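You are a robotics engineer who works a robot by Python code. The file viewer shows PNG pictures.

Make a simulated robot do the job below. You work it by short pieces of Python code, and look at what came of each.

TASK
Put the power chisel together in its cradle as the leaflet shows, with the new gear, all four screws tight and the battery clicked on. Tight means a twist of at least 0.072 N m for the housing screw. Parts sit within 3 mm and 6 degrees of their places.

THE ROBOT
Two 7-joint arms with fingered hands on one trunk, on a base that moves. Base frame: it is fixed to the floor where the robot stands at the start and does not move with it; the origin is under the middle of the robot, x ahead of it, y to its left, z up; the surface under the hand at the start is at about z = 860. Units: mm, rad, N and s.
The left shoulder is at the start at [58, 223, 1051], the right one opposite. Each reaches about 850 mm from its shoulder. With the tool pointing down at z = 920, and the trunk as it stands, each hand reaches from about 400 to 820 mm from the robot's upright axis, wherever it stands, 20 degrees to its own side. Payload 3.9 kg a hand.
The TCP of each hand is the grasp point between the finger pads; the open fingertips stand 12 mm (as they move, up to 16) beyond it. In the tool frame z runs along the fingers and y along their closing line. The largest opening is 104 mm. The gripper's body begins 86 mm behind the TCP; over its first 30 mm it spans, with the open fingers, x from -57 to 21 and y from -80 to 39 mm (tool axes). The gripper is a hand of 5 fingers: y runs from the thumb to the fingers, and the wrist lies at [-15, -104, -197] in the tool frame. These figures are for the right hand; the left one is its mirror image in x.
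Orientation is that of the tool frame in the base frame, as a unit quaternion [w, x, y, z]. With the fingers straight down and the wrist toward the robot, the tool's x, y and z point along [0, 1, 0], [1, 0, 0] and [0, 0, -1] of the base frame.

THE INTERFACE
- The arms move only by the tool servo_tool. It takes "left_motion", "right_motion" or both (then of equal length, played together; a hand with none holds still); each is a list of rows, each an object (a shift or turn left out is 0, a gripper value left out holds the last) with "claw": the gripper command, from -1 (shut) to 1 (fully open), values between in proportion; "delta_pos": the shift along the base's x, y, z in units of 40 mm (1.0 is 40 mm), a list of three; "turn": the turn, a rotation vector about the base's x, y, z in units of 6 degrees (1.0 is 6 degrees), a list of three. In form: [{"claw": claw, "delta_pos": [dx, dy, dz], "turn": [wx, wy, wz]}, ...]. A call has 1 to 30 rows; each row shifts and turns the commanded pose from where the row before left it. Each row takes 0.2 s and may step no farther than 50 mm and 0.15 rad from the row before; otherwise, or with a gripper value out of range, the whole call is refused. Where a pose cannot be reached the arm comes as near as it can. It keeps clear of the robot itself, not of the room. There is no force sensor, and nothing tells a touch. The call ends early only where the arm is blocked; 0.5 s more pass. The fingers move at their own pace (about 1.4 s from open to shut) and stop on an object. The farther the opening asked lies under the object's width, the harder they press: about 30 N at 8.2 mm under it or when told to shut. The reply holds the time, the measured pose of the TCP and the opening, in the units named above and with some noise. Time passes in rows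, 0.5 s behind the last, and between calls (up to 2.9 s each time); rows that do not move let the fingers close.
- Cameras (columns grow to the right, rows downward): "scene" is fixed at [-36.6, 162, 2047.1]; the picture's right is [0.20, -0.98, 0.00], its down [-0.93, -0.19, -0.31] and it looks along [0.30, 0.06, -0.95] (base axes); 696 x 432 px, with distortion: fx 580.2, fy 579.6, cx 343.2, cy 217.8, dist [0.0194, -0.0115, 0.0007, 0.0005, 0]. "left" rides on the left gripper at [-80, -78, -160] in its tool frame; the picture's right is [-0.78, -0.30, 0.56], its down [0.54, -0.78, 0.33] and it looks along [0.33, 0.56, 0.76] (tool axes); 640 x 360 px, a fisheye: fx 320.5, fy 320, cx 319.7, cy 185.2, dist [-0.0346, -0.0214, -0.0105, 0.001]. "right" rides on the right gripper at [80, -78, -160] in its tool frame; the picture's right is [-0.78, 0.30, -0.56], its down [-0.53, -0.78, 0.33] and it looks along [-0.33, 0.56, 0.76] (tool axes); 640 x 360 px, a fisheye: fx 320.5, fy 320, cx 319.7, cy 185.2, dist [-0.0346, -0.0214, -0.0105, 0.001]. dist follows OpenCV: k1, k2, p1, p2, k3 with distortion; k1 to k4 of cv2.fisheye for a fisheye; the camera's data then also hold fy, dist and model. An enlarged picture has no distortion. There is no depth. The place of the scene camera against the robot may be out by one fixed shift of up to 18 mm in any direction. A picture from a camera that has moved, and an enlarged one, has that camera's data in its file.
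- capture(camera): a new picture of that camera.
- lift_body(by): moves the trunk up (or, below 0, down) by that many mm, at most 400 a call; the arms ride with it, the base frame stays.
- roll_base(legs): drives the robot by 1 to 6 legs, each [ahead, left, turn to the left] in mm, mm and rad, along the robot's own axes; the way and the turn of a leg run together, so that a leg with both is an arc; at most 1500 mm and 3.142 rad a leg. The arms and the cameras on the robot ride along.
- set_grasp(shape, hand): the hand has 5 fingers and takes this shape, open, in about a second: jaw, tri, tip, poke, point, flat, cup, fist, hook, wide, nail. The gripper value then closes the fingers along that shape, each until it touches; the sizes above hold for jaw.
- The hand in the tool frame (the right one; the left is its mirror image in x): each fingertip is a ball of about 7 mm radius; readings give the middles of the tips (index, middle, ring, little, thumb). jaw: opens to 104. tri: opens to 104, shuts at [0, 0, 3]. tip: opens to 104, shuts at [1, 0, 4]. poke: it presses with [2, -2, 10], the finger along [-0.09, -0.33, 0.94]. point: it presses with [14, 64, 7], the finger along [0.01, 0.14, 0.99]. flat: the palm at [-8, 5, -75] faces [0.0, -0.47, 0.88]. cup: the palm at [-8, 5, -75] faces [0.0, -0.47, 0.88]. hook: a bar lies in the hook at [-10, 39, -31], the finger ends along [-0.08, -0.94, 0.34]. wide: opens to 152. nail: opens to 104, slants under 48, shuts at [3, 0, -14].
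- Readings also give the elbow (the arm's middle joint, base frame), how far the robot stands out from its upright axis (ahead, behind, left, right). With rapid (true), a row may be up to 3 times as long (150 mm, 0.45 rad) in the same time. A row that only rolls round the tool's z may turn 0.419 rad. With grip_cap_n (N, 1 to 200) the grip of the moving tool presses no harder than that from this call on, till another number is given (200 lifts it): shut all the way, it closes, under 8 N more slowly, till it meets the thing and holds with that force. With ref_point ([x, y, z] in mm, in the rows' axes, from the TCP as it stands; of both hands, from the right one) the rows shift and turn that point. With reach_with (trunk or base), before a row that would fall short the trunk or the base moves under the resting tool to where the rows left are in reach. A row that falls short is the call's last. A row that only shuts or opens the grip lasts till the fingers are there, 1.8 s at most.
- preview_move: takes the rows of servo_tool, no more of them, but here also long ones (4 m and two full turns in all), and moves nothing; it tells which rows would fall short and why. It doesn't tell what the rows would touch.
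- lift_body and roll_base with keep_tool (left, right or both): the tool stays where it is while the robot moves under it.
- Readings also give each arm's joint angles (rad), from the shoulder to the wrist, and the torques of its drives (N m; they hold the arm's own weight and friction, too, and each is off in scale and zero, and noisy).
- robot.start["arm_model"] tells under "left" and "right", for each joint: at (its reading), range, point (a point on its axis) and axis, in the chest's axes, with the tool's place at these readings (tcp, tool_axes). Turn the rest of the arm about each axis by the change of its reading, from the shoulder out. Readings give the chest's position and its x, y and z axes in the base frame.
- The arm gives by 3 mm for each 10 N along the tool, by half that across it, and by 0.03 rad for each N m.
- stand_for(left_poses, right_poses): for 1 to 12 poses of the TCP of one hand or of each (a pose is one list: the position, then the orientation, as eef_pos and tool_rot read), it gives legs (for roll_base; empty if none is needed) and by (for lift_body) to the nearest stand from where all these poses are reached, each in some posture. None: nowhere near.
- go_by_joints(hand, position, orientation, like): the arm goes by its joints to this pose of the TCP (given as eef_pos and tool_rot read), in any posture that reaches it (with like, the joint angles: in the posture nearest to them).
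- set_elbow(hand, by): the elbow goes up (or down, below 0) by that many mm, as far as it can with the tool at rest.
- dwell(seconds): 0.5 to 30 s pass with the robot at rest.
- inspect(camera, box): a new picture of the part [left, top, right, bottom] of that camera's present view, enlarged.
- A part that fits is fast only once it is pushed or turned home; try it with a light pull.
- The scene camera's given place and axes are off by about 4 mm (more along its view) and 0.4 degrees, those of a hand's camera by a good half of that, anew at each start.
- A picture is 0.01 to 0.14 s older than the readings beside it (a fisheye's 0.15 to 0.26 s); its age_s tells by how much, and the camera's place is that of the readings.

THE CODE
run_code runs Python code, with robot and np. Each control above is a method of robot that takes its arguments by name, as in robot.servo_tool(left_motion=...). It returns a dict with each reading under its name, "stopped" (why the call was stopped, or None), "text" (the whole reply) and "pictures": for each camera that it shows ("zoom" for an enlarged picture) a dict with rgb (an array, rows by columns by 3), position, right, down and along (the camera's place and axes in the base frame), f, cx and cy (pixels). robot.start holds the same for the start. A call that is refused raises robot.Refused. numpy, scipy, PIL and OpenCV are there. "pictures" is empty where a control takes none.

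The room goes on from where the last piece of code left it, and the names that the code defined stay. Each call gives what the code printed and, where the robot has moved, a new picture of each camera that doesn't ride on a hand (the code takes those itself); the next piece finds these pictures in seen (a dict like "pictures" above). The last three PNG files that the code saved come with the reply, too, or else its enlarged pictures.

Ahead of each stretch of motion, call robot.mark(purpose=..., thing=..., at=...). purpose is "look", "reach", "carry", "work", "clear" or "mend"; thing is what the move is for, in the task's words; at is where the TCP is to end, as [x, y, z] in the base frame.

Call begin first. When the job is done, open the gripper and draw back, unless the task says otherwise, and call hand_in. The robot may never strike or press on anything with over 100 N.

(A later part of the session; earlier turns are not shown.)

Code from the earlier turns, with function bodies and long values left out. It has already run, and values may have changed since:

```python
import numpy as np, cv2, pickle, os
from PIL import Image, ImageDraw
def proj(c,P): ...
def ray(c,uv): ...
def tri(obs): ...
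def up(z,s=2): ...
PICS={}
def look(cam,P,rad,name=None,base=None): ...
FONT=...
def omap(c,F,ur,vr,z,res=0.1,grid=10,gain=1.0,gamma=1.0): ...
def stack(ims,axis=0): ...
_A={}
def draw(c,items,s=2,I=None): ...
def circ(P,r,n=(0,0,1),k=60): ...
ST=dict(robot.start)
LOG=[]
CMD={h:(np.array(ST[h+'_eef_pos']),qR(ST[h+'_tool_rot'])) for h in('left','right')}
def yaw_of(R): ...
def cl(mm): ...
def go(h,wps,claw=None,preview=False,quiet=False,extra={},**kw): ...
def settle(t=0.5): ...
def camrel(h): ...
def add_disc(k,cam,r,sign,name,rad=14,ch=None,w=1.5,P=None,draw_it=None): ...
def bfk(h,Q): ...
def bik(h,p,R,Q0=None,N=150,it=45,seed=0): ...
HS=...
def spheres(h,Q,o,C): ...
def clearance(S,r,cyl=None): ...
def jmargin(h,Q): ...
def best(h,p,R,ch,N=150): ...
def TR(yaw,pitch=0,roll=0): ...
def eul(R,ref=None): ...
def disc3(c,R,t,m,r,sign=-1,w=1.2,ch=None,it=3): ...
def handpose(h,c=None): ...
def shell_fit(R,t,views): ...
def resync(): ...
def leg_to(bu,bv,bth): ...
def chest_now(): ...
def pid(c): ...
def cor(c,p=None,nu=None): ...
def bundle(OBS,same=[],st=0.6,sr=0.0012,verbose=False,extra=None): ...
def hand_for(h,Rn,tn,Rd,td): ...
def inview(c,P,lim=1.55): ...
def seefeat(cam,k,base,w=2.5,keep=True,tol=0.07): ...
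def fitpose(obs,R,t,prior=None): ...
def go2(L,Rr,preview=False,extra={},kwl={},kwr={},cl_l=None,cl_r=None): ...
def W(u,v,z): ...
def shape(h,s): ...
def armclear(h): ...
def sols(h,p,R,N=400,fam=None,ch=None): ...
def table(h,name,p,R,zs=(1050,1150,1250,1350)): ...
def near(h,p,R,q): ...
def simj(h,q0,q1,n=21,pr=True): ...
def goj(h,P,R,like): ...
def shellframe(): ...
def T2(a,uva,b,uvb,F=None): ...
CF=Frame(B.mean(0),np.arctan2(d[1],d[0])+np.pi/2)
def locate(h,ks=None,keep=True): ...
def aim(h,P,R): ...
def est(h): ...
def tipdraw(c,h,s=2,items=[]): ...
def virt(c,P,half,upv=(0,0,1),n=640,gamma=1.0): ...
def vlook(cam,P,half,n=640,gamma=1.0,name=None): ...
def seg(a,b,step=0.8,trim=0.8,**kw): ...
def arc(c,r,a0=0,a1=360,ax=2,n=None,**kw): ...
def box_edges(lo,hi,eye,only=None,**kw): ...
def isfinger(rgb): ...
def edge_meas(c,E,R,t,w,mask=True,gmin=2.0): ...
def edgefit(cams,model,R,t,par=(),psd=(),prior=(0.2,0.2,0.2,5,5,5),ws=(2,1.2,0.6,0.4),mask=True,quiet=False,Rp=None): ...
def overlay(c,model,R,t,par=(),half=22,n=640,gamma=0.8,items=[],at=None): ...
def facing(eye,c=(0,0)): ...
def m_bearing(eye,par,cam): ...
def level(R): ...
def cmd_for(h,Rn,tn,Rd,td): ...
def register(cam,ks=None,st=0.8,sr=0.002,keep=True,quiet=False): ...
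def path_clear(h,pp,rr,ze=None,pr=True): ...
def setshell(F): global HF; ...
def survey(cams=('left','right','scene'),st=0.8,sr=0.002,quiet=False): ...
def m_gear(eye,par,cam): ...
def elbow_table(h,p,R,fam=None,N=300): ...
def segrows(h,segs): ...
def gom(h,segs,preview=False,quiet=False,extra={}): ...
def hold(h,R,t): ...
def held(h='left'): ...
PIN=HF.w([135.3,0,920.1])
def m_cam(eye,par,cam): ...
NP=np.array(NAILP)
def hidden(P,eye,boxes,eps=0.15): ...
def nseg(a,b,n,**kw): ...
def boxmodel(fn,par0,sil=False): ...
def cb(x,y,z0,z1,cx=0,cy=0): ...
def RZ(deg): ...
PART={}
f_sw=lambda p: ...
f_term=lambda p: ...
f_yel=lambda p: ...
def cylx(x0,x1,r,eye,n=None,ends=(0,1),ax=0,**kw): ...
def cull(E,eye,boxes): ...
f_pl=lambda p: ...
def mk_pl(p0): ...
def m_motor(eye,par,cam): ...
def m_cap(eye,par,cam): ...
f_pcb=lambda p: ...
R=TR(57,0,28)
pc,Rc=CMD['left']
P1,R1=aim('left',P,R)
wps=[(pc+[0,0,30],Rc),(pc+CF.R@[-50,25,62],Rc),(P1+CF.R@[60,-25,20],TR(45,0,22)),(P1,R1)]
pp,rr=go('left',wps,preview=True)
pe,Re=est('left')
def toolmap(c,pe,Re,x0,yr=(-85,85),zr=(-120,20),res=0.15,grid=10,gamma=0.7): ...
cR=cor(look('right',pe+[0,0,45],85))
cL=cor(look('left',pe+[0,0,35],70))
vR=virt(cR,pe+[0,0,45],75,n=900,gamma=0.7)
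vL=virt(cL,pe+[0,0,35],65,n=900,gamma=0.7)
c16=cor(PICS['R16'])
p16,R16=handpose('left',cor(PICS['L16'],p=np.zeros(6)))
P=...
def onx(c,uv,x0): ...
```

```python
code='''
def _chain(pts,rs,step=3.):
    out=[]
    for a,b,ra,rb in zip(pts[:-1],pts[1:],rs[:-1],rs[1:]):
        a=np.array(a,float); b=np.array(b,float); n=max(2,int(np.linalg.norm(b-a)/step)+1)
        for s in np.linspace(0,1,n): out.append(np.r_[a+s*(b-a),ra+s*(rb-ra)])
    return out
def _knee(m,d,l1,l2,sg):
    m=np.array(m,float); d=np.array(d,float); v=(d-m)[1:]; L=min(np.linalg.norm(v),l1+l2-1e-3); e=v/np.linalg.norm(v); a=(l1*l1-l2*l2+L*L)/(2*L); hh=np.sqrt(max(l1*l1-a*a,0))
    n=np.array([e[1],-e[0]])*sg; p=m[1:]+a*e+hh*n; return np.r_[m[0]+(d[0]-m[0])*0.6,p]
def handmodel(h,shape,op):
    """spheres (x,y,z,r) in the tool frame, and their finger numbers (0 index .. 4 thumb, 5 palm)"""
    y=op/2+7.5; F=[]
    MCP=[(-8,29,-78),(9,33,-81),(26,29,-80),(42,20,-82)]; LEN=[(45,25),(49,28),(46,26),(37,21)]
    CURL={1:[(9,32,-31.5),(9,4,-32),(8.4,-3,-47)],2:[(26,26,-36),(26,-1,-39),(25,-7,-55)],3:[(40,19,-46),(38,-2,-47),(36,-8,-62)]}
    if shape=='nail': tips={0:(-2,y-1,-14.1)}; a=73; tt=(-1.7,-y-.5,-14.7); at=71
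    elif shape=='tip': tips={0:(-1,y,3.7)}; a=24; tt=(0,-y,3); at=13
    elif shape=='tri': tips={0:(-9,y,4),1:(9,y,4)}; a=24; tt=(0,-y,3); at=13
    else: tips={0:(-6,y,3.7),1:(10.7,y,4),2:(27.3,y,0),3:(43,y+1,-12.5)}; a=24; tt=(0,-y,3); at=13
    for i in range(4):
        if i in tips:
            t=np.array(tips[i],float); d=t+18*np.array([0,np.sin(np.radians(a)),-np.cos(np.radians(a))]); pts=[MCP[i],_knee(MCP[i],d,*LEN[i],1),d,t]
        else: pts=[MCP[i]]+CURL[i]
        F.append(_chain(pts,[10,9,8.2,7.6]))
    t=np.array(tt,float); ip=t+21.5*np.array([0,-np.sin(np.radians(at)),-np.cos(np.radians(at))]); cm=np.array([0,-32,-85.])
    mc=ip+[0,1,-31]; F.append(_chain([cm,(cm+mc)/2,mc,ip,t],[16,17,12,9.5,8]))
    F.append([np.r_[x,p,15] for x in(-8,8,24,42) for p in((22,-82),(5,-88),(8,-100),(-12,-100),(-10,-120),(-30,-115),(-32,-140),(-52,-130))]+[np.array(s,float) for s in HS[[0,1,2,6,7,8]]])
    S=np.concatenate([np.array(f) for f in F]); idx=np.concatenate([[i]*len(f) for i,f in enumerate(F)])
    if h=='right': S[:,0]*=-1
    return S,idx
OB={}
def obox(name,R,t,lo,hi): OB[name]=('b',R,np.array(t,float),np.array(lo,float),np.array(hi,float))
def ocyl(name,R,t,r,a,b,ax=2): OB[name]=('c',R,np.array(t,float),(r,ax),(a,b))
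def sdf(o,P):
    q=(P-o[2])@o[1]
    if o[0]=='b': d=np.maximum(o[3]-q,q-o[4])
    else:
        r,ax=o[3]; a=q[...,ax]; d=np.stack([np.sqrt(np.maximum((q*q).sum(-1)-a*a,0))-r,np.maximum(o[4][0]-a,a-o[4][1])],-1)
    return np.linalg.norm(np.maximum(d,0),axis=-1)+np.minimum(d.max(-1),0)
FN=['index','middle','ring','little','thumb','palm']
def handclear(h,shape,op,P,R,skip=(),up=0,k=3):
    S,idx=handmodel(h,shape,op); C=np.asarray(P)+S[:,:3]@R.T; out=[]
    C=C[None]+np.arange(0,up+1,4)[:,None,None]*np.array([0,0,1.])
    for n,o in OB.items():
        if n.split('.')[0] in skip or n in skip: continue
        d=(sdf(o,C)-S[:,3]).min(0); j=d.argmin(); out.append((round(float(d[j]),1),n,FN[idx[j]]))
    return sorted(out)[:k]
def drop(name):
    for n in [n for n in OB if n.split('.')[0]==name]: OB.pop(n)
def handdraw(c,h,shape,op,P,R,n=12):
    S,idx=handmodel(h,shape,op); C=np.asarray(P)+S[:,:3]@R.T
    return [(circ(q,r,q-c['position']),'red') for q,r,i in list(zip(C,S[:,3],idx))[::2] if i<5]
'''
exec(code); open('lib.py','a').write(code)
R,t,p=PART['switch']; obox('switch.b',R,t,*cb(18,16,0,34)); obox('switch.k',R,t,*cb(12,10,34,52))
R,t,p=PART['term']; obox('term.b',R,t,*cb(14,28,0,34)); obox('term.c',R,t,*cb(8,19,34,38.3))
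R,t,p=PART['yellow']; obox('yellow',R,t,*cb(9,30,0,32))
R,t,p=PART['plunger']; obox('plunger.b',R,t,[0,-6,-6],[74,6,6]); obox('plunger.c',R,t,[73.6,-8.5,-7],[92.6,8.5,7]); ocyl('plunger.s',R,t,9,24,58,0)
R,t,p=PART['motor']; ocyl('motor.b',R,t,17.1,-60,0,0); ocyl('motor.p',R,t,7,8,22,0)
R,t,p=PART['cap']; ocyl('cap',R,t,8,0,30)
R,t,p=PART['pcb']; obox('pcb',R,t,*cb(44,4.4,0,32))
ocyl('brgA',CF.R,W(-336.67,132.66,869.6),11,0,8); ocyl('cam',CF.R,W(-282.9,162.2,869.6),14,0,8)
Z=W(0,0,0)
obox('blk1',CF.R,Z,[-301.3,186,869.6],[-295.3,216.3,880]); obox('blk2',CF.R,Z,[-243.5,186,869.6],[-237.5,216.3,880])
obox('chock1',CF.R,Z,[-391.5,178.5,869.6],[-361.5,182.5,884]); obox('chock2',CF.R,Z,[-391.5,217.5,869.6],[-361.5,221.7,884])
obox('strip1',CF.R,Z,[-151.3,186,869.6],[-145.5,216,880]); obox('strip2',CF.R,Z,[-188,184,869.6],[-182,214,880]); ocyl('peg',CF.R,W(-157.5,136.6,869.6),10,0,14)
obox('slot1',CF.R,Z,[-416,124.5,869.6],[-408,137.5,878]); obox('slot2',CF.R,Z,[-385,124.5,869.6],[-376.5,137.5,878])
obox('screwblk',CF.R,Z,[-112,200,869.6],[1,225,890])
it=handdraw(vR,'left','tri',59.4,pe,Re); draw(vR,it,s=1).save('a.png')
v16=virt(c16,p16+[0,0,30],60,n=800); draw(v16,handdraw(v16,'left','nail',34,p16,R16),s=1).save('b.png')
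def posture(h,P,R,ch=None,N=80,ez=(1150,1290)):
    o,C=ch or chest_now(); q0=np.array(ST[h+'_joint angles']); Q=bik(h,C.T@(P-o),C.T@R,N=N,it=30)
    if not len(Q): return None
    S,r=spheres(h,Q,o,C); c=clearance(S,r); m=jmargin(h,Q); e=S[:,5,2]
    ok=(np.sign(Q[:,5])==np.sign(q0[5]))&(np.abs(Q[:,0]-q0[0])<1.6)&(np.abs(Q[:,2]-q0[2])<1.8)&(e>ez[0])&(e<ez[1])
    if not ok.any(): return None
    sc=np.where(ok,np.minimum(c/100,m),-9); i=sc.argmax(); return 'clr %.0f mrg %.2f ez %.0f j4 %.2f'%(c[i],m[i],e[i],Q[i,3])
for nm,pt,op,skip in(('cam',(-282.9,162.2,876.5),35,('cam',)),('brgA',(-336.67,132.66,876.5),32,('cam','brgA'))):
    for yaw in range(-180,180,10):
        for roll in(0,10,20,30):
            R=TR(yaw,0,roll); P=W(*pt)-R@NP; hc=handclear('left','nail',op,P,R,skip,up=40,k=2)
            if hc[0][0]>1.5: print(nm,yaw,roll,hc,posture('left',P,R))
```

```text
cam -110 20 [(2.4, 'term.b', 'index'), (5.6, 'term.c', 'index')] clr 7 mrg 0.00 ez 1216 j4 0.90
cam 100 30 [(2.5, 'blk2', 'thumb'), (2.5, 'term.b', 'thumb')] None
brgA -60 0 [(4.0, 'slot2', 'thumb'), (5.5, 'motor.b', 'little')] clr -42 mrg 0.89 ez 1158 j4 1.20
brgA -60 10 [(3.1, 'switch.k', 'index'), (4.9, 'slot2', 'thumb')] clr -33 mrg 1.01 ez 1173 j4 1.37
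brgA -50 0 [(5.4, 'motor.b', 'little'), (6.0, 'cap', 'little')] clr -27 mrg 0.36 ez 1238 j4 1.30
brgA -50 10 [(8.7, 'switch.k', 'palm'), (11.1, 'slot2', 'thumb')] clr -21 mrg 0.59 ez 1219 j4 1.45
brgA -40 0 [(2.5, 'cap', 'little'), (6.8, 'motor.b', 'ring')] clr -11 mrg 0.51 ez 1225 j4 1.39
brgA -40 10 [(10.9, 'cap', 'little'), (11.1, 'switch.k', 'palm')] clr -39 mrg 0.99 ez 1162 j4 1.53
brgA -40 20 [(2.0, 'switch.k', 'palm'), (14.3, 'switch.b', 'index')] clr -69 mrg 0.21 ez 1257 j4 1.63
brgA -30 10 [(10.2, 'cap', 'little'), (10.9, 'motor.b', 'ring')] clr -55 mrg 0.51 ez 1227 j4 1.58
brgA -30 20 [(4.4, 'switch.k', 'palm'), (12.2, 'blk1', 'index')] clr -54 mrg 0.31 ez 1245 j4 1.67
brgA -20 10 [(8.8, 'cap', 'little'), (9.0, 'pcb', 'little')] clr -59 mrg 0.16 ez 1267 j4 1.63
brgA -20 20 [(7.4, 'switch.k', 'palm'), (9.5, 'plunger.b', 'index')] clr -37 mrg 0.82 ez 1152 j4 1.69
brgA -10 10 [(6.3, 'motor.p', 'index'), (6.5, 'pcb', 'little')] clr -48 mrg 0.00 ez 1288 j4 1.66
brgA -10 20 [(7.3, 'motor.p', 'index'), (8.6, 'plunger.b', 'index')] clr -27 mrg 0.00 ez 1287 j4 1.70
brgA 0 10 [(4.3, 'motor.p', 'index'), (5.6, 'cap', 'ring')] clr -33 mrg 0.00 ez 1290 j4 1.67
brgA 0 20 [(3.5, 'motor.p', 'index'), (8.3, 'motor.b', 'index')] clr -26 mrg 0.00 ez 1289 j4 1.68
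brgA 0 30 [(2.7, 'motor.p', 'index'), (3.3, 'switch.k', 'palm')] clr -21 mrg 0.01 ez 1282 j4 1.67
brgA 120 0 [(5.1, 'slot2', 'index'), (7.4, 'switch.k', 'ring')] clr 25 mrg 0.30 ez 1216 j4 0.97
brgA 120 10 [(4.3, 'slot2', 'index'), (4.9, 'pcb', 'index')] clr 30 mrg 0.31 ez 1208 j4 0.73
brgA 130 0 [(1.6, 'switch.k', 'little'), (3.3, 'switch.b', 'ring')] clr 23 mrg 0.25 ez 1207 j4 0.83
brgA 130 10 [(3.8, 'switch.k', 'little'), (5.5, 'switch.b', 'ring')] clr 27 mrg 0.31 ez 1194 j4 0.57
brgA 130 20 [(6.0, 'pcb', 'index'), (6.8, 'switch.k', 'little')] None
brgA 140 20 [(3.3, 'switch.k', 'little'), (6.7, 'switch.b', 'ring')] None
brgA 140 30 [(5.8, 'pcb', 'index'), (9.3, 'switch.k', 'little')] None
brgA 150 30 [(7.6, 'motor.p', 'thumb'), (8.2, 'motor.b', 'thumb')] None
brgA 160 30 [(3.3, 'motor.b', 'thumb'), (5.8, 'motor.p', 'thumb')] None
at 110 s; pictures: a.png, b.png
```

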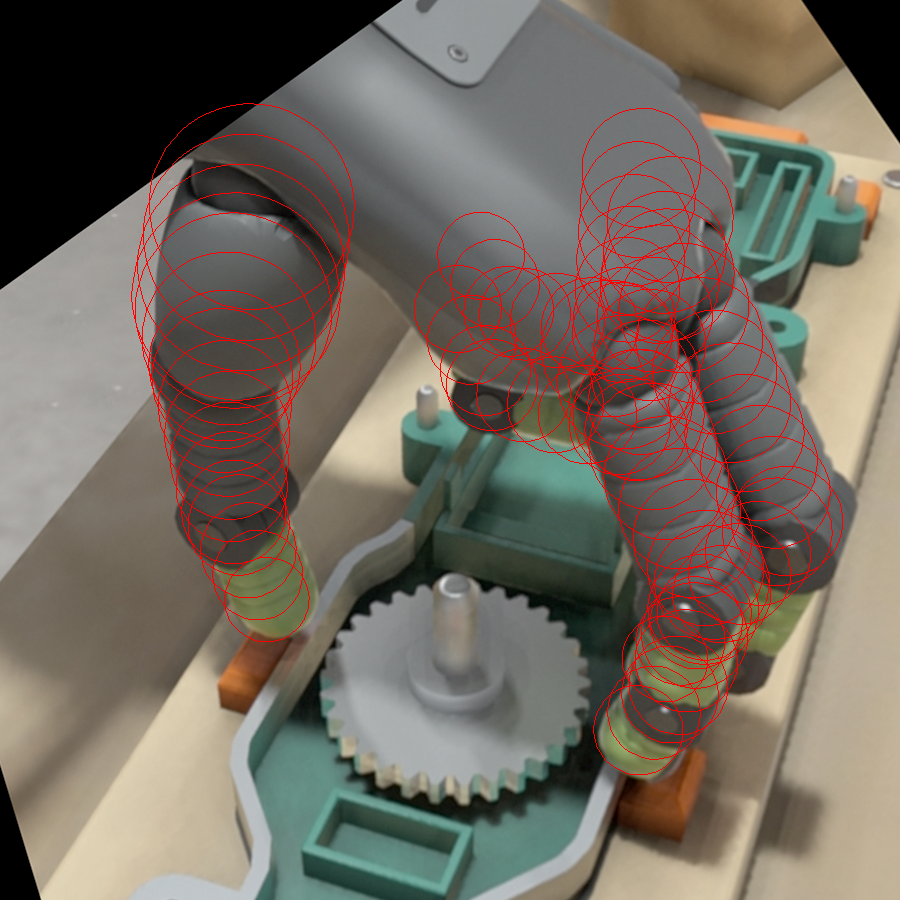

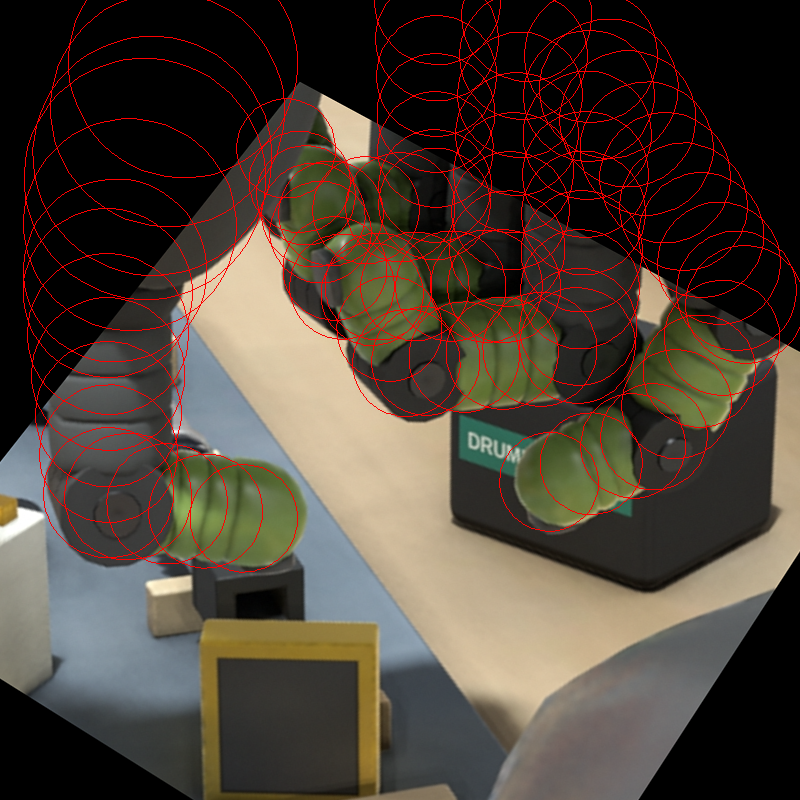

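```python
pt=(-282.9,162.2,876.5)
for h in('left','right'):
  npp=NP*[1 if h=='left' else -1,1,1]
  for yaw in list(range(-180,180,5)):
    bst=None
    for roll in range(-10,41,5):
        R=TR(yaw,0,roll if h=='left' else -roll); P=W(*pt)-R@npp; hc=handclear(h,'nail',34,P,R,('cam',),up=40,k=3)
        if bst is None or hc[0][0]>bst[0][0][0]: bst=(hc,roll,P,R)
    if bst[0][0][0]>-2: print(h,yaw,bst[1],bst[0],posture(h,bst[2],bst[3]))
```

```text
left -125 25 [(-1.8, 'motor.p', 'thumb'), (-0.6, 'switch.k', 'palm'), (1.0, 'blk1', 'thumb')] clr 5 mrg 0.00 ez 1198 j4 0.72
left -120 25 [(0.7, 'switch.k', 'palm'), (1.0, 'motor.p', 'thumb'), (3.5, 'blk1', 'thumb')] clr 5 mrg 0.00 ez 1205 j4 0.81
left -115 20 [(4.0, 'motor.p', 'thumb'), (4.6, 'term.b', 'middle'), (5.7, 'blk1', 'thumb')] clr 8 mrg 0.00 ez 1211 j4 0.82
left -110 25 [(3.0, 'term.b', 'index'), (4.0, 'switch.k', 'palm'), (6.2, 'term.c', 'index')] clr 3 mrg 0.00 ez 1215 j4 0.98
left -105 30 [(0.2, 'term.b', 'index'), (0.3, 'switch.k', 'palm'), (3.6, 'term.c', 'index')] clr -11 mrg 0.00 ez 1214 j4 1.11
left -70 10 [(-1.2, 'term.b', 'index'), (-0.9, 'brgA', 'thumb'), (0.6, 'plunger.s', 'ring')] clr -15 mrg 0.46 ez 1218 j4 1.22
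left -65 10 [(-1.8, 'brgA', 'thumb'), (-0.1, 'blk2', 'index'), (0.1, 'plunger.s', 'ring')] clr -15 mrg 0.27 ez 1241 j4 1.27
left 50 10 [(-1.7, 'blk1', 'index'), (-0.3, 'motor.p', 'index'), (-0.0, 'plunger.b', 'index')] clr 31 mrg 0.51 ez 1216 j4 1.34
left 95 40 [(0.2, 'term.b', 'thumb'), (1.1, 'plunger.c', 'thumb'), (1.7, 'plunger.b', 'thumb')] None
left 100 30 [(2.6, 'blk2', 'thumb'), (2.8, 'term.b', 'thumb'), (3.1, 'switch.k', 'little')] None
left 105 30 [(-0.6, 'blk2', 'thumb'), (0.9, 'plunger.b', 'thumb'), (1.9, 'plunger.c', 'thumb')] None
right -95 40 [(-1.7, 'term.b', 'index'), (1.3, 'motor.p', 'thumb'), (2.9, 'term.c', 'index')] None
right -90 35 [(1.0, 'term.b', 'index'), (4.0, 'plunger.c', 'index'), (5.5, 'term.c', 'index')] None
right -85 30 [(3.2, 'plunger.c', 'index'), (3.5, 'term.b', 'index'), (5.8, 'blk2', 'index')] None
right -80 15 [(4.0, 'term.b', 'middle'), (5.4, 'brgA', 'thumb'), (6.1, 'blk2', 'index')] None
right -75 15 [(2.4, 'brgA', 'thumb'), (2.6, 'plunger.c', 'index'), (2.9, 'blk2', 'index')] None
right -70 15 [(0.0, 'blk2', 'index'), (-0.0, 'plunger.c', 'index'), (0.1, 'brgA', 'thumb')] None
right -65 5 [(-1.5, 'brgA', 'thumb'), (-1.4, 'blk2', 'index'), (0.8, 'plunger.c', 'index')] None
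right 50 30 [(-0.8, 'motor.p', 'index'), (-0.5, 'blk1', 'index'), (0.1, 'switch.k', 'thumb')] None
right 55 30 [(1.9, 'blk1', 'index'), (2.4, 'motor.p', 'index'), (3.5, 'switch.k', 'thumb')] None
right 60 25 [(4.1, 'blk1', 'index'), (5.2, 'motor.p', 'index'), (5.6, 'motor.b', 'index')] None
right 65 25 [(3.6, 'term.b', 'thumb'), (5.0, 'switch.k', 'palm'), (6.4, 'blk1', 'index')] None
right 70 30 [(0.3, 'switch.k', 'palm'), (0.3, 'term.b', 'thumb'), (3.3, 'term.c', 'thumb')] None
right 100 -5 [(-0.9, 'plunger.b', 'ring'), (-0.5, 'plunger.s', 'ring'), (0.8, 'term.b', 'thumb')] None
right 105 0 [(2.3, 'term.b', 'thumb'), (2.6, 'plunger.b', 'ring'), (2.8, 'blk2', 'thumb')] None
right 110 10 [(0.3, 'blk2', 'thumb'), (1.2, 'term.b', 'thumb'), (3.0, 'brgA', 'index')] None
at 110 s; pictures: none, as the robot has not moved
```

```python
for l in LOG:
    if 58<l['time']<82: print(l['time'],l['left_shape'],l['left_opening'],CF.l(l['left_eef_pos']).round(1),l['left_fingertips'][0],l['left_fingertips'][4],np.array(l['left_joint torques']).round(1))
c=cor(PICS['R15']); p15,R15=handpose('left',cor(PICS['L15'],p=np.zeros(6))); print(CF.l(p15))
toolmap(c,p15,R15,-1,yr=(-50,50),zr=(-45,25),res=0.09,grid=5).save('a.png')
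for k in('L12','R12','L13','L14'): print(k,PICS[k]['rgb'].shape, CF.l(PICS[k]['position']))
stack([up(PICS[k],0.8) for k in('L13','L14')],1).save('b.png')
```

```text
58.9 tip 104.2 [-135.6  190.1 1060.9] [-1.1, 58.4, 2.0] [0.1, -60.8, 2.3] [16.9  0.2  5.7 -1.6 -0.6 -0.   0. ]
59.5 tip 104.2 [-135.6  190.1 1061. ] [-1.1, 58.4, 2.0] [0.1, -60.8, 2.3] [16.3 -0.3  5.4 -1.7 -0.6  0.1 -0. ]
61.1 tip 34.2 [-125.   200.5  911.8] [-1.4, 22.0, 3.7] [0.1, -22.4, 2.2] [17.8  1.   5.  -0.8 -0.6 -0.2 -0. ]
61.6 tip 30.9 [-125.4  200.7  912.3] [-1.0, 24.4, 3.8] [0.4, -24.7, 3.6] [17.8  0.6  5.1 -1.1 -0.5 -0.1 -0. ]
62.8 tip 32.0 [-129.4  202.5  882.8] [-0.3, 24.5, 3.6] [0.4, -24.7, 3.6] [14.9  0.4  3.9 -0.1 -0.2 -0.2 -0. ]
63.3 tip 31.9 [-129.4  202.2  882.8] [-0.3, 24.5, 3.6] [0.4, -24.7, 3.6] [15.4  0.2  3.8 -0.3 -0.2 -0.1 -0. ]
64.0 tip 14.1 [-128.4  202.5  883.6] [-0.6, 17.1, 4.7] [0.3, -17.0, 3.3] [14.4 -0.2  3.6  0.2  0.1 -0.2 -0.1]
64.5 tip 10.7 [-128.2  202.2  883.2] [-0.2, 14.3, 4.8] [-0.2, -16.7, 3.0] [15.1  0.   3.4 -0.2  0.  -0.2 -0.1]
65.7 tip 10.3 [-128.6  202.   888.4] [-1.1, 8.2, 2.9] [1.3, -12.9, 1.6] [17.7  1.   5.  -0.8 -0.5 -0.1 -0. ]
66.2 tip 10.9 [-128.8  202.2  888.6] [-2.2, 8.2, 3.2] [1.3, -12.9, 1.6] [17.5  0.7  5.  -1.  -0.6 -0.1 -0. ]
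67.7 tip 38.9 [-130.1  202.4  932.3] [-0.4, 27.2, 3.7] [-0.1, -27.6, 3.1] [17.  -0.2  5.1 -1.5 -0.6 -0.  -0.1]
68.6 nail 95.0 [-130.1  202.5  932.1] [0.4, 55.1, 3.1] [-0.1, -58.9, 1.9] [17.4  0.3  5.2 -1.4 -0.6 -0.  -0.1]
70.7 nail 33.4 [-130.1  202.5  932.1] [-1.9, 23.4, -14.1] [-1.5, -25.0, -14.7] [17.3  0.3  5.  -1.4 -0.6 -0.1 -0. ]
71.2 nail 33.6 [-130.1  202.5  932.1] [-1.9, 23.4, -14.1] [-1.5, -25.0, -14.7] [17.2  0.1  5.1 -1.2 -0.6 -0.1 -0. ]
72.9 nail 33.6 [-130.1  196.6  867.9] [-1.9, 23.4, -14.1] [-1.5, -25.0, -14.7] [17.4  0.1  4.3 -1.2 -0.5 -0.3 -0. ]
74.6 nail 34.4 [-130.   197.4  862.8] [-1.9, 23.4, -14.1] [-1.5, -25.0, -14.7] [15.7  0.4  3.8 -1.  -0.4 -0.3 -0.1]
75.1 nail 34.4 [-130.   197.4  862.7] [-1.9, 23.4, -14.1] [-1.5, -25.0, -14.7] [15.8  0.2  3.6 -0.6 -0.3 -0.4 -0.1]
76.4 nail 16.5 [-130.5  197.8  862.5] [-2.5, 14.2, -13.6] [-2.1, -18.9, -14.6] [15.6  0.2  3.7 -0.8 -0.3 -0.1 -0. ]
76.9 nail 14.9 [-130.4  198.4  863.4] [-2.5, 14.2, -13.6] [-2.8, -16.1, -15.4] [15.5  0.3  3.7 -0.5 -0.3 -0.1 -0.1]
77.9 nail 13.7 [-129.3  198.4  875. ] [-4.4, 13.7, -12.6] [-2.8, -16.1, -15.4] [17.6  0.7  4.7 -1.1 -0.5 -0.3 -0.1]
78.4 nail 13.6 [-129.6  198.5  874.8] [-4.4, 13.7, -12.6] [-2.8, -16.1, -15.4] [17.4  0.7  4.5 -1.1 -0.6 -0.2 -0. ]
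81.7 nail 13.6 [ 59.5   1.  918.6] [-4.0, 14.7, -13.0] [-2.8, -16.1, -15.4] [13.6 -0.3  4.7  0.4 -0.8 -0.5  0. ]
[-127.21  201.24  888.95]
L12 (640, 640, 3) [ -44.84  122.8  1072.9 ]
R12 (640, 640, 3) [ 272.8    70.83 1134.  ]
L13 (640, 640, 3) [ -46.88  124.1  1042.7 ]
L14 (640, 640, 3) [ -47.54  124.39 1043.2 ]
at 110 s; pictures: a.png, b.png
```

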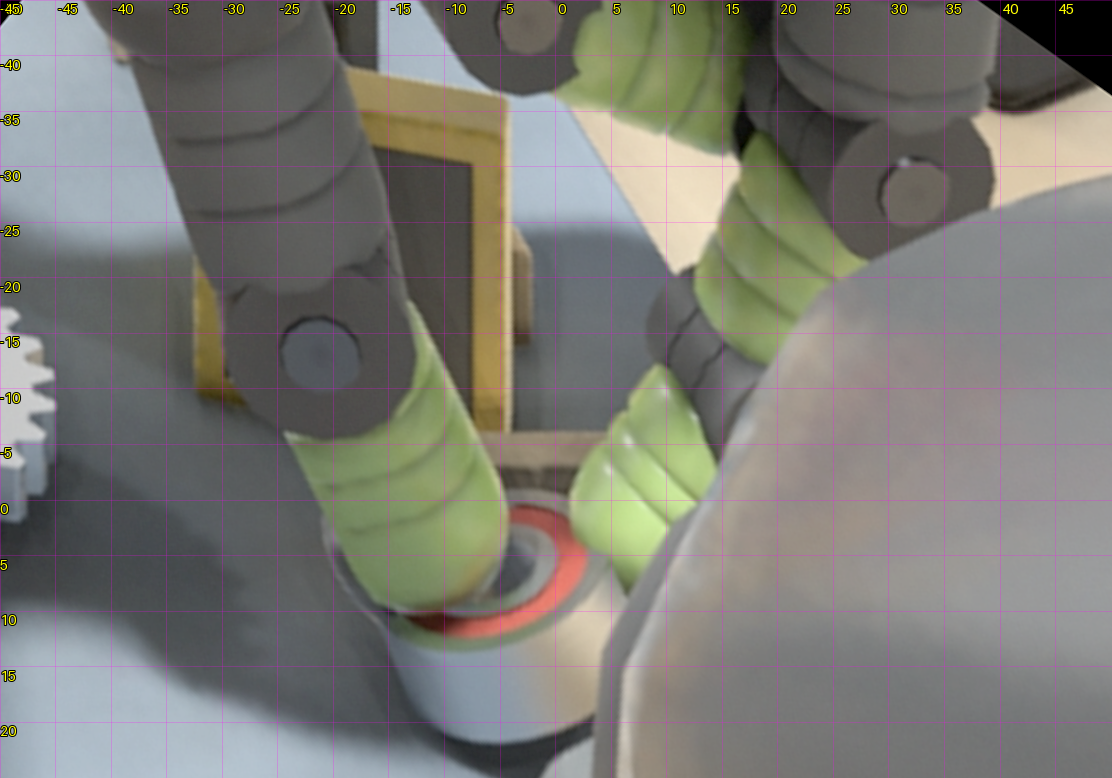

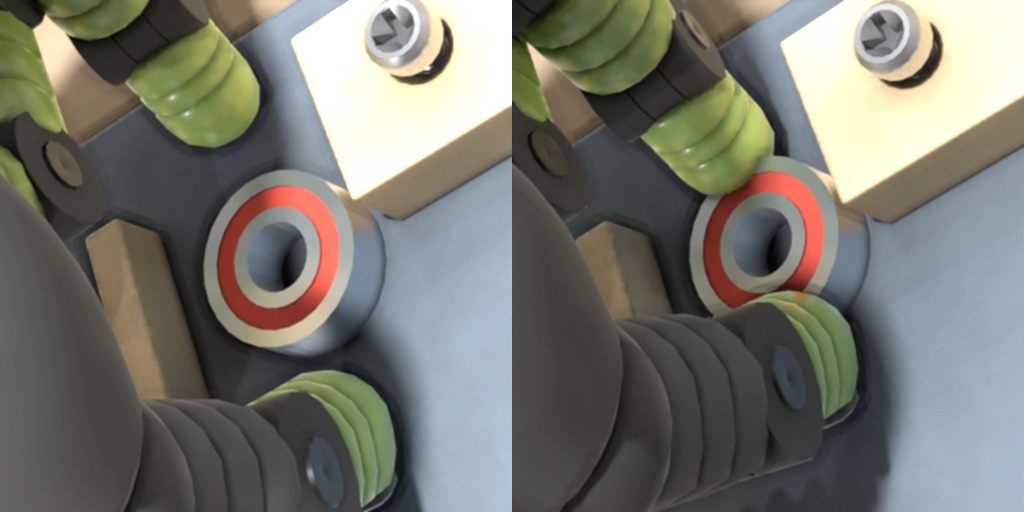

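```python
def campinch(yaw,c=(-282.9,162.2),th0=17.4):
    t=np.radians(np.arange(0,360,0.25)); r=12.68+1.47*np.cos(3*(t-np.radians(th0))); Q=np.c_[r*np.cos(t),r*np.sin(t)]
    d=np.array([np.cos(np.radians(90+yaw)),np.sin(np.radians(90+yaw))]); s=Q@d; a,b=Q[s.argmax()],Q[s.argmin()]
    return np.array(c)+(a+b)/2,(a-b)@d,np.degrees(np.arcsin(np.cross(d,(a-b)/np.linalg.norm(a-b))))
for yaw in(42,47,51,55,59,63,67,71,95,100,105):
    c,w,sk=campinch(yaw)
    for roll in(0,6,12,20,30,38):
        R=TR(yaw,0,roll); P=W(c[0],c[1],876.9)-R@NP; hc=handclear('left','nail',30,P,R,('cam',),up=40,k=4)
        print(yaw,roll,'w %.1f skew %.1f'%(w,sk),c.round(1),hc)
```

```text
'blk1', 'index'), (-2.4, 'switch.k', 'little'), (-1.4, 'motor.p', 'index'), (-0.0, 'plunger.b', 'index')]
51 6 w 25.6 skew 7.6 [-282.6  164.7] [(-3.2, 'blk1', 'index'), (-0.8, 'plunger.b', 'index'), (-0.5, 'motor.p', 'index'), (0.1, 'switch.k', 'little')]
51 12 w 25.6 skew 7.6 [-282.6  164.7] [(-3.4, 'blk1', 'index'), (-1.7, 'plunger.b', 'index'), (0.5, 'motor.p', 'index'), (2.6, 'term.b', 'thumb')]
51 20 w 25.6 skew 7.6 [-282.6  164.7] [(-3.7, 'blk1', 'index'), (-2.8, 'plunger.b', 'index'), (-1.8, 'term.b', 'thumb'), (-0.9, 'term.c', 'thumb')]
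51 30 w 25.6 skew 7.6 [-282.6  164.7] [(-7.4, 'term.c', 'thumb'), (-7.3, 'term.b', 'thumb'), (-4.0, 'blk1', 'index'), (-3.8, 'plunger.b', 'index')]
51 38 w 25.6 skew 7.6 [-282.6  164.7] [(-11.2, 'term.b', 'thumb'), (-10.5, 'term.c', 'thumb'), (-4.6, 'plunger.b', 'index'), (-4.2, 'blk1', 'index')]
55 0 w 25.8 skew 7.0 [-282.4  164.9] [(-4.5, 'switch.k', 'little'), (-2.3, 'motor.p', 'index'), (-1.4, 'blk1', 'index'), (-1.1, 'switch.b', 'little')]
55 6 w 25.8 skew 7.0 [-282.4  164.9] [(-2.1, 'motor.p', 'index'), (-1.6, 'blk1', 'index'), (-1.5, 'switch.k', 'little'), (1.6, 'plunger.b', 'index')]
55 12 w 25.8 skew 7.0 [-282.4  164.9] [(-1.8, 'blk1', 'index'), (-1.5, 'motor.p', 'index'), (-0.3, 'term.b', 'thumb'), (0.7, 'plunger.b', 'index')]
55 20 w 25.8 skew 7.0 [-282.4  164.9] [(-4.7, 'term.b', 'thumb'), (-3.5, 'term.c', 'thumb'), (-2.0, 'blk1', 'index'), (-0.5, 'plunger.b', 'index')]
55 30 w 25.8 skew 7.0 [-282.4  164.9] [(-10.1, 'term.b', 'thumb'), (-8.4, 'term.c', 'thumb'), (-2.3, 'blk1', 'index'), (-1.7, 'plunger.b', 'index')]
55 38 w 25.8 skew 7.0 [-282.4  164.9] [(-12.9, 'term.b', 'thumb'), (-8.8, 'term.c', 'thumb'), (-2.5, 'blk1', 'index'), (-2.5, 'plunger.b', 'index')]
59 0 w 26.0 skew 6.1 [-282.3  165.1] [(-6.4, 'switch.k', 'little'), (-2.4, 'switch.b', 'little'), (-2.2, 'motor.p', 'index'), (0.4, 'blk1', 'index')]
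59 6 w 26.0 skew 6.1 [-282.3  165.1] [(-2.7, 'motor.p', 'index'), (-2.5, 'switch.k', 'little'), (-0.4, 'term.b', 'thumb'), (0.2, 'blk1', 'index')]
59 12 w 26.0 skew 6.1 [-282.3  165.1] [(-3.3, 'term.b', 'thumb'), (-2.9, 'motor.p', 'index'), (-1.5, 'term.c', 'thumb'), (0.0, 'blk1', 'index')]
59 20 w 26.0 skew 6.1 [-282.3  165.1] [(-7.2, 'term.b', 'thumb'), (-5.7, 'term.c', 'thumb'), (-2.5, 'motor.p', 'index'), (-0.2, 'blk1', 'index')]
59 30 w 26.0 skew 6.1 [-282.3  165.1] [(-11.6, 'term.b', 'thumb'), (-7.6, 'term.c', 'thumb'), (-1.7, 'motor.p', 'index'), (-0.5, 'blk1', 'index')]
59 38 w 26.0 skew 6.1 [-282.3  165.1] [(-12.0, 'term.b', 'thumb'), (-7.3, 'term.c', 'thumb'), (-0.7, 'blk1', 'index'), (-0.7, 'motor.p', 'index')]
63 0 w 26.2 skew 5.0 [-282.3  165.2] [(-6.9, 'switch.k', 'little'), (-2.7, 'switch.b', 'little'), (-1.0, 'motor.p', 'index'), (-0.4, 'term.b', 'thumb')]
63 6 w 26.2 skew 5.0 [-282.3  165.2] [(-3.6, 'switch.k', 'little'), (-3.3, 'term.b', 'thumb'), (-2.1, 'motor.p', 'index'), (-0.9, 'term.c', 'thumb')]
63 12 w 26.2 skew 5.0 [-282.3  165.2] [(-6.1, 'term.b', 'thumb'), (-3.7, 'term.c', 'thumb'), (-3.1, 'motor.p', 'index'), (0.1, 'switch.k', 'little')]
63 20 w 26.2 skew 5.0 [-282.3  165.2] [(-9.9, 'term.b', 'thumb'), (-6.3, 'term.c', 'thumb'), (-4.0, 'motor.p', 'index'), (1.5, 'blk1', 'index')]
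63 30 w 26.2 skew 5.0 [-282.3  165.2] [(-11.0, 'term.b', 'thumb'), (-6.3, 'term.c', 'thumb'), (-4.1, 'motor.p', 'index'), (1.3, 'blk1', 'index')]
63 38 w 26.2 skew 5.0 [-282.3  165.2] [(-10.9, 'term.b', 'thumb'), (-6.0, 'term.c', 'thumb'), (-3.4, 'motor.p', 'index'), (1.0, 'blk1', 'index')]
67 0 w 26.4 skew 3.6 [-282.2  165.3] [(-7.6, 'switch.k', 'little'), (-3.3, 'term.b', 'thumb'), (-2.9, 'switch.b', 'little'), (-0.6, 'term.c', 'thumb')]
67 6 w 26.4 skew 3.6 [-282.2  165.3] [(-5.9, 'term.b', 'thumb'), (-4.0, 'switch.k', 'little'), (-3.3, 'term.c', 'thumb'), (-0.3, 'motor.p', 'index')]
67 12 w 26.4 skew 3.6 [-282.2  165.3] [(-8.6, 'term.b', 'thumb'), (-5.3, 'term.c', 'thumb'), (-1.8, 'motor.p', 'index'), (-0.0, 'switch.k', 'little')]
67 20 w 26.4 skew 3.6 [-282.2  165.3] [(-10.7, 'term.b', 'thumb'), (-5.7, 'term.c', 'thumb'), (-3.9, 'motor.p', 'index'), (3.4, 'blk1', 'index')]
67 30 w 26.4 skew 3.6 [-282.2  165.3] [(-10.3, 'term.b', 'thumb'), (-5.8, 'motor.p', 'index'), (-5.2, 'term.c', 'thumb'), (3.1, 'blk1', 'index')]
67 38 w 26.4 skew 3.6 [-282.2  165.3] [(-10.1, 'term.b', 'thumb'), (-6.1, 'motor.p', 'index'), (-5.0, 'term.c', 'thumb'), (2.9, 'blk1', 'index')]
71 0 w 26.5 skew 2.3 [-282.2  165.3] [(-8.0, 'switch.k', 'little'), (-6.1, 'term.b', 'thumb'), (-3.2, 'switch.b', 'little'), (-3.0, 'term.c', 'thumb')]
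71 6 w 26.5 skew 2.3 [-282.2  165.3] [(-8.5, 'term.b', 'thumb'), (-4.8, 'term.c', 'thumb'), (-4.4, 'switch.k', 'little'), (1.0, 'switch.b', 'little')]
71 12 w 26.5 skew 2.3 [-282.2  165.3] [(-10.4, 'term.b', 'thumb'), (-5.3, 'term.c', 'thumb'), (-0.3, 'switch.k', 'little'), (0.5, 'motor.p', 'index')]
71 20 w 26.5 skew 2.3 [-282.2  165.3] [(-9.8, 'term.b', 'thumb'), (-4.7, 'term.c', 'thumb'), (-2.1, 'motor.p', 'index'), (5.3, 'blk1', 'index')]
71 30 w 26.5 skew 2.3 [-282.2  165.3] [(-9.7, 'term.b', 'thumb'), (-5.3, 'motor.p', 'index'), (-4.4, 'term.c', 'thumb'), (5.0, 'blk1', 'index')]
71 38 w 26.5 skew 2.3 [-282.2  165.3] [(-9.1, 'term.b', 'thumb'), (-7.9, 'motor.p', 'index'), (-4.3, 'term.c', 'thumb'), (4.8, 'blk1', 'index')]
95 0 w 26.1 skew -5.9 [-282.2  165.1] [(-13.2, 'switch.k', 'little'), (-4.5, 'switch.b', 'little'), (-1.8, 'term.b', 'thumb'), (2.4, 'term.c', 'thumb')]
95 6 w 26.1 skew -5.9 [-282.2  165.1] [(-9.7, 'switch.k', 'little'), (-1.7, 'switch.b', 'ring'), (-0.0, 'term.b', 'thumb'), (4.5, 'term.c', 'thumb')]
95 12 w 26.1 skew -5.9 [-282.2  165.1] [(-6.4, 'switch.k', 'little'), (0.6, 'term.b', 'thumb'), (1.1, 'switch.b', 'ring'), (5.1, 'term.c', 'thumb')]
95 20 w 26.1 skew -5.9 [-282.2  165.1] [(-0.9, 'switch.k', 'little'), (1.3, 'term.b', 'thumb'), (5.7, 'blk2', 'thumb'), (5.7, 'switch.b', 'ring')]
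95 30 w 26.1 skew -5.9 [-282.2  165.1] [(2.2, 'term.b', 'thumb'), (3.8, 'blk2', 'thumb'), (4.1, 'plunger.c', 'thumb'), (5.1, 'plunger.b', 'thumb')]
95 38 w 26.1 skew -5.9 [-282.2  165.1] [(1.0, 'plunger.c', 'thumb'), (1.1, 'plunger.b', 'thumb'), (1.9, 'blk2', 'thumb'), (2.9, 'term.b', 'thumb')]
100 0 w 25.8 skew -7.1 [-282.2  164.8] [(-11.7, 'switch.k', 'little'), (-6.1, 'switch.b', 'ring'), (1.1, 'term.b', 'thumb'), (5.0, 'blk2', 'thumb')]
100 6 w 25.8 skew -7.1 [-282.2  164.8] [(-9.5, 'switch.k', 'little'), (-3.6, 'switch.b', 'ring'), (2.9, 'term.b', 'thumb'), (4.2, 'blk2', 'thumb')]
100 12 w 25.8 skew -7.1 [-282.2  164.8] [(-7.4, 'switch.k', 'little'), (-0.9, 'switch.b', 'ring'), (3.5, 'blk2', 'thumb'), (3.5, 'term.b', 'thumb')]
100 20 w 25.8 skew -7.1 [-282.2  164.8] [(-2.7, 'switch.k', 'little'), (2.5, 'blk2', 'thumb'), (3.7, 'switch.b', 'ring'), (4.3, 'term.b', 'thumb')]
100 30 w 25.8 skew -7.1 [-282.2  164.8] [(0.8, 'blk2', 'thumb'), (2.2, 'plunger.b', 'thumb'), (2.6, 'plunger.c', 'thumb'), (3.5, 'plunger.s', 'thumb')]
100 38 w 25.8 skew -7.1 [-282.2  164.8] [(-1.3, 'plunger.b', 'thumb'), (-0.6, 'blk2', 'thumb'), (0.1, 'plunger.s', 'thumb'), (0.4, 'plunger.c', 'thumb')]
105 0 w 25.5 skew -7.4 [-282.1  164.5] [(-9.5, 'switch.k', 'little'), (-8.1, 'switch.b', 'ring'), (1.8, 'blk2', 'thumb'), (3.9, 'term.b', 'thumb')]
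105 6 w 25.5 skew -7.4 [-282.1  164.5] [(-7.5, 'switch.k', 'little'), (-5.8, 'switch.b', 'ring'), (1.1, 'blk2', 'thumb'), (5.8, 'term.b', 'thumb')]
105 12 w 25.5 skew -7.4 [-282.1  164.5] [(-5.6, 'switch.k', 'little'), (-3.1, 'switch.b', 'ring'), (0.4, 'blk2', 'thumb'), (5.7, 'plunger.c', 'thumb')]
105 20 w 25.5 skew -7.4 [-282.1  164.5] [(-3.0, 'switch.k', 'little'), (-0.6, 'blk2', 'thumb'), (1.3, 'switch.b', 'ring'), (3.6, 'plunger.b', 'thumb')]
105 30 w 25.5 skew -7.4 [-282.1  164.5] [(-1.8, 'blk2', 'thumb'), (-0.3, 'plunger.b', 'thumb'), (0.6, 'plunger.s', 'thumb'), (1.8, 'plunger.c', 'thumb')]
105 38 w 25.5 skew -7.4 [-282.1  164.5] [(-3.6, 'plunger.b', 'thumb'), (-3.0, 'blk2', 'thumb'), (-2.7, 'plunger.s', 'thumb'), (0.7, 'plunger.c', 'thumb')]
at 110 s; pictures: none, as the robot has not moved
```

```python
res=[]
for u in range(-275,-225,5):
    for v in range(105,160,5):
        for yaw in(47.4,107.4):
            for roll in(0,8,16):
                R=TR(yaw,0,roll); P=W(u,v,876.9)-R@NP; hc=handclear('left','nail',35,P,R,('cam',),up=40,k=2)
                if hc[0][0]>4: res.append((round(np.hypot(u+282.9,v-162.2)),u,v,yaw,roll,hc))
for r_ in sorted(res)[:25]: print(r_)
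for yaw in(30,-30,-90):
    for roll in(0,8):
        R=TR(yaw,0,roll); print('pin',yaw,roll,posture('left',PIN+[0,0,-10]-R@NP,R))
print(_A['left'][5])
omap(cor(PICS['Smat']),CF,(-440,-130),(70,240),869.6,res=0.25,grid=20,gamma=0.7).save('a.png')
```

```text
(44, -245, 140, 47.4, 16, [(4.8, 'switch.k', 'little'), (5.9, 'plunger.s', 'index')])
(48, -240, 140, 47.4, 16, [(5.2, 'term.b', 'thumb'), (5.9, 'plunger.s', 'index')])
(51, -240, 135, 47.4, 16, [(5.9, 'switch.k', 'little'), (9.5, 'term.b', 'middle')])
(53, -235, 140, 47.4, 8, [(5.5, 'term.b', 'index'), (7.5, 'switch.b', 'little')])
(54, -240, 130, 47.4, 16, [(4.5, 'switch.k', 'little'), (8.6, 'switch.b', 'little')])
(55, -235, 135, 47.4, 8, [(5.8, 'switch.b', 'little'), (5.9, 'switch.k', 'little')])
(55, -235, 135, 47.4, 16, [(6.1, 'term.b', 'middle'), (7.7, 'term.c', 'middle')])
(57, -240, 125, 47.4, 16, [(4.9, 'switch.k', 'little'), (5.9, 'switch.b', 'ring')])
(58, -235, 130, 47.4, 8, [(5.7, 'switch.b', 'little'), (5.9, 'switch.k', 'little')])
(58, -235, 130, 47.4, 16, [(8.9, 'term.b', 'index'), (9.5, 'switch.k', 'little')])
(61, -235, 125, 47.4, 8, [(6.3, 'switch.b', 'ring'), (7.3, 'switch.k', 'little')])
(61, -235, 125, 47.4, 16, [(9.8, 'switch.k', 'little'), (10.0, 'switch.b', 'ring')])
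(62, -260, 105, 107.4, 0, [(4.6, 'switch.k', 'index'), (5.2, 'switch.b', 'index')])
(62, -230, 130, 47.4, 0, [(5.0, 'term.b', 'index'), (5.2, 'switch.b', 'little')])
(62, -230, 130, 47.4, 8, [(5.1, 'term.b', 'index'), (8.4, 'term.c', 'index')])
(62, -230, 130, 47.4, 16, [(5.1, 'term.b', 'index'), (8.4, 'term.c', 'middle')])
(64, -255, 105, 107.4, 0, [(4.9, 'switch.k', 'index'), (6.4, 'switch.b', 'index')])
(64, -235, 120, 47.4, 8, [(4.9, 'switch.b', 'ring'), (9.0, 'switch.k', 'ring')])
(64, -235, 120, 47.4, 16, [(8.0, 'switch.b', 'ring'), (11.3, 'switch.k', 'little')])
(65, -230, 125, 47.4, 0, [(7.8, 'switch.b', 'ring'), (8.5, 'term.b', 'index')])
(65, -230, 125, 47.4, 8, [(8.5, 'term.b', 'index'), (10.8, 'switch.b', 'little')])
(65, -230, 125, 47.4, 16, [(8.3, 'term.b', 'index'), (11.6, 'term.c', 'index')])
(66, -250, 105, 107.4, 0, [(6.2, 'switch.b', 'index'), (6.3, 'switch.k', 'index')])
(67, -235, 115, 47.4, 8, [(5.1, 'switch.b', 'ring'), (9.3, 'switch.k', 'ring')])
(67, -235, 115, 47.4, 16, [(7.4, 'switch.b', 'ring'), (11.6, 'switch.k', 'ring')])
pin 30 0 clr 92 mrg 0.23 ez 1169 j4 1.59
pin 30 8 clr 111 mrg 0.19 ez 1175 j4 1.47
pin -30 0 clr 79 mrg 0.57 ez 1199 j4 1.85
pin -30 8 clr 92 mrg 0.49 ez 1204 j4 1.83
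pin -90 0 clr 125 mrg 0.41 ez 1260 j4 1.60
pin -90 8 None
[[-1.15  2.97]
 [-0.4   2.57]
 [-2.57  2.57]
 [ 0.03  2.51]
 [-2.86  2.86]
 [-2.01  2.01]
 [-3.    3.  ]]
at 110 s; pictures: a.png
```

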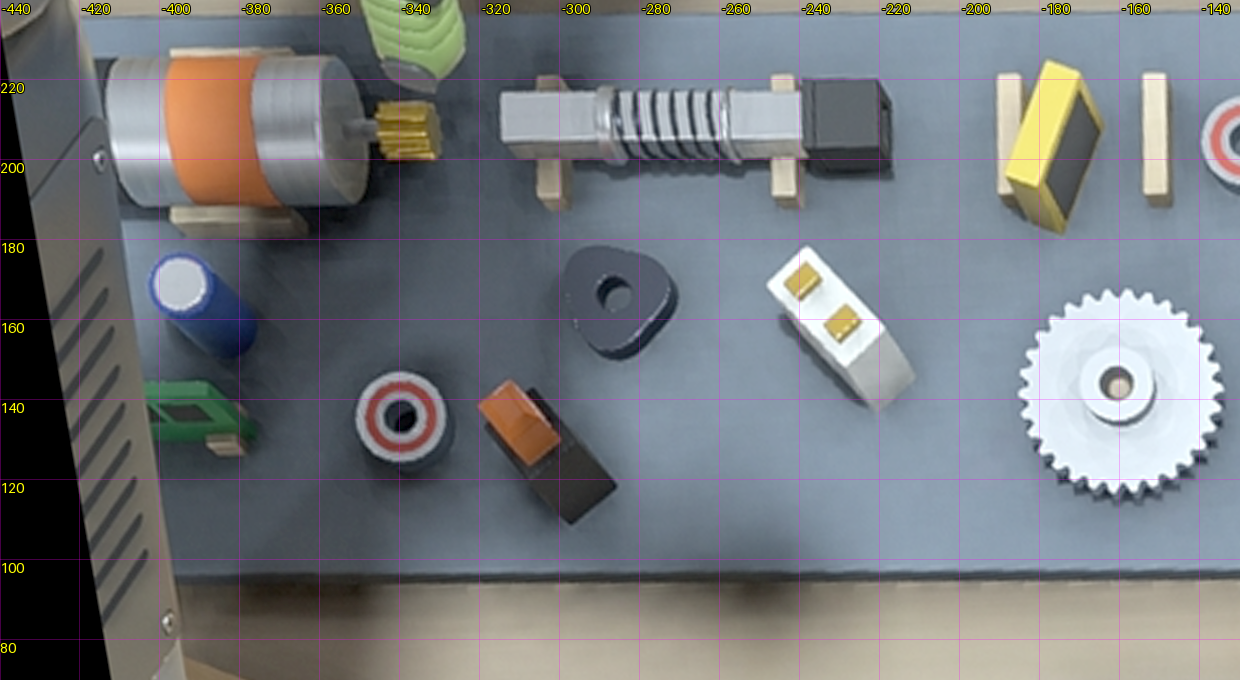

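```python
TP=np.array([-0.4,0,3.6])
for yaw in(47.4,54,60,66,77.4,90,100,107.4):
    c,w,sk=campinch(yaw)
    for roll in(0,8,16):
        R=TR(yaw,0,roll); P=W(c[0],c[1],878.4)-R@TP; hc=handclear('left','tip',32,P,R,('cam',),up=40,k=3)
        sl=min(handclear('left','tip',22,P+CF.R@np.array([55,-45,0])*s,R,('cam',),k=1)[0] for s in np.linspace(0,1,12))
        print(yaw,roll,'w %.1f skew %.1f'%(w,sk),hc,'slide',sl,posture('left',P,R) if roll else '')
```

```text
47.4 0 w 25.4 skew -6.7 [(-0.7, 'blk1', 'index'), (3.8, 'plunger.b', 'index'), (6.3, 'switch.k', 'little')] slide (-3.0, 'switch.k', 'little') 
47.4 8 w 25.4 skew -6.7 [(-1.0, 'blk1', 'index'), (1.9, 'plunger.b', 'index'), (10.0, 'switch.k', 'little')] slide (1.7, 'blk1', 'index') clr 29 mrg 0.61 ez 1212 j4 1.41
47.4 16 w 25.4 skew -6.7 [(-1.7, 'blk1', 'index'), (-0.1, 'plunger.b', 'index'), (10.9, 'term.b', 'thumb')] slide (1.1, 'blk1', 'index') clr 35 mrg 0.51 ez 1203 j4 1.29
54 0 w 25.8 skew 7.2 [(-1.5, 'blk1', 'index'), (3.2, 'switch.k', 'little'), (3.8, 'plunger.b', 'index')] slide (-3.0, 'switch.k', 'little') 
54 8 w 25.8 skew 7.2 [(-1.8, 'blk1', 'index'), (1.7, 'plunger.b', 'index'), (8.6, 'switch.k', 'little')] slide (0.7, 'blk1', 'index') clr 46 mrg 0.50 ez 1230 j4 1.34
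54 16 w 25.8 skew 7.2 [(-2.3, 'blk1', 'index'), (-0.4, 'plunger.b', 'index'), (6.2, 'term.b', 'thumb')] slide (-1.6, 'term.b', 'thumb') clr 66 mrg 0.40 ez 1236 j4 1.20
60 0 w 26.1 skew 5.9 [(0.6, 'blk1', 'index'), (0.6, 'switch.k', 'little'), (6.3, 'plunger.b', 'index')] slide (-3.0, 'switch.k', 'little') 
60 8 w 26.1 skew 5.9 [(0.3, 'blk1', 'index'), (3.9, 'plunger.b', 'index'), (7.2, 'term.b', 'thumb')] slide (-0.3, 'term.b', 'thumb') clr 56 mrg 0.43 ez 1237 j4 1.28
60 16 w 26.1 skew 5.9 [(-0.4, 'blk1', 'index'), (1.5, 'plunger.b', 'index'), (5.3, 'term.b', 'thumb')] slide (-4.2, 'term.b', 'thumb') clr 64 mrg 0.46 ez 1226 j4 1.13
66 0 w 26.3 skew 4.0 [(-0.8, 'switch.k', 'little'), (3.0, 'blk1', 'index'), (7.8, 'term.b', 'thumb')] slide (-3.2, 'switch.k', 'ring') 
66 8 w 26.3 skew 4.0 [(2.7, 'blk1', 'index'), (6.1, 'term.b', 'thumb'), (6.7, 'plunger.b', 'index')] slide (-2.7, 'term.b', 'thumb') clr 66 mrg 0.38 ez 1243 j4 1.22
66 16 w 26.3 skew 4.0 [(2.0, 'blk1', 'index'), (4.0, 'plunger.b', 'index'), (5.2, 'term.b', 'thumb')] slide (-6.2, 'term.b', 'thumb') clr 68 mrg 0.45 ez 1224 j4 1.05
77.4 0 w 26.5 skew -0.0 [(-1.6, 'switch.k', 'little'), (6.1, 'term.b', 'thumb'), (7.8, 'blk1', 'index')] slide (-6.0, 'switch.k', 'ring') 
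77.4 8 w 26.5 skew -0.0 [(5.9, 'switch.k', 'little'), (6.4, 'term.b', 'thumb'), (7.4, 'blk1', 'index')] slide (-6.3, 'term.b', 'thumb') clr 65 mrg 0.45 ez 1228 j4 1.10
77.4 16 w 26.5 skew -0.0 [(6.8, 'blk1', 'index'), (7.2, 'term.b', 'thumb'), (9.8, 'plunger.b', 'index')] slide (-9.1, 'term.b', 'thumb') clr 70 mrg 0.43 ez 1213 j4 0.89
90 0 w 26.3 skew -4.4 [(-2.8, 'switch.k', 'little'), (7.6, 'term.b', 'thumb'), (8.5, 'switch.b', 'ring')] slide (-7.4, 'switch.k', 'ring') 
90 8 w 26.3 skew -4.4 [(3.8, 'switch.k', 'little'), (9.5, 'term.b', 'thumb'), (12.9, 'blk1', 'index')] slide (-9.7, 'term.b', 'thumb') clr 66 mrg 0.42 ez 1215 j4 0.94
90 16 w 26.3 skew -4.4 [(11.5, 'switch.k', 'little'), (11.5, 'term.b', 'thumb'), (12.4, 'blk1', 'index')] slide (-11.4, 'term.b', 'thumb') clr 69 mrg 0.33 ez 1196 j4 0.67
100 0 w 25.8 skew -7.1 [(-3.0, 'switch.k', 'little'), (6.5, 'switch.b', 'ring'), (10.5, 'term.b', 'thumb')] slide (-9.6, 'term.b', 'thumb') 
100 8 w 25.8 skew -7.1 [(2.4, 'switch.k', 'little'), (11.8, 'switch.b', 'ring'), (13.2, 'term.b', 'thumb')] slide (-11.7, 'term.b', 'thumb') clr 66 mrg 0.35 ez 1205 j4 0.79
100 16 w 25.8 skew -7.1 [(9.1, 'switch.k', 'little'), (10.9, 'plunger.s', 'thumb'), (12.1, 'plunger.b', 'thumb')] slide (-13.6, 'term.b', 'thumb') clr 66 mrg 0.27 ez 1181 j4 0.44
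107.4 0 w 25.4 skew -6.7 [(-4.1, 'switch.k', 'ring'), (5.2, 'switch.b', 'ring'), (12.6, 'plunger.s', 'thumb')] slide (-11.1, 'term.b', 'thumb') 
107.4 8 w 25.4 skew -6.7 [(1.6, 'switch.k', 'ring'), (9.8, 'switch.b', 'ring'), (10.8, 'plunger.s', 'thumb')] slide (-12.8, 'term.b', 'thumb') clr 81 mrg 0.34 ez 1212 j4 0.68
107.4 16 w 25.4 skew -6.7 [(7.8, 'switch.k', 'ring'), (8.6, 'plunger.s', 'thumb'), (9.7, 'plunger.b', 'thumb')] slide (-14.1, 'term.b', 'thumb') None
at 110 s; pictures: none, as the robot has not moved
```

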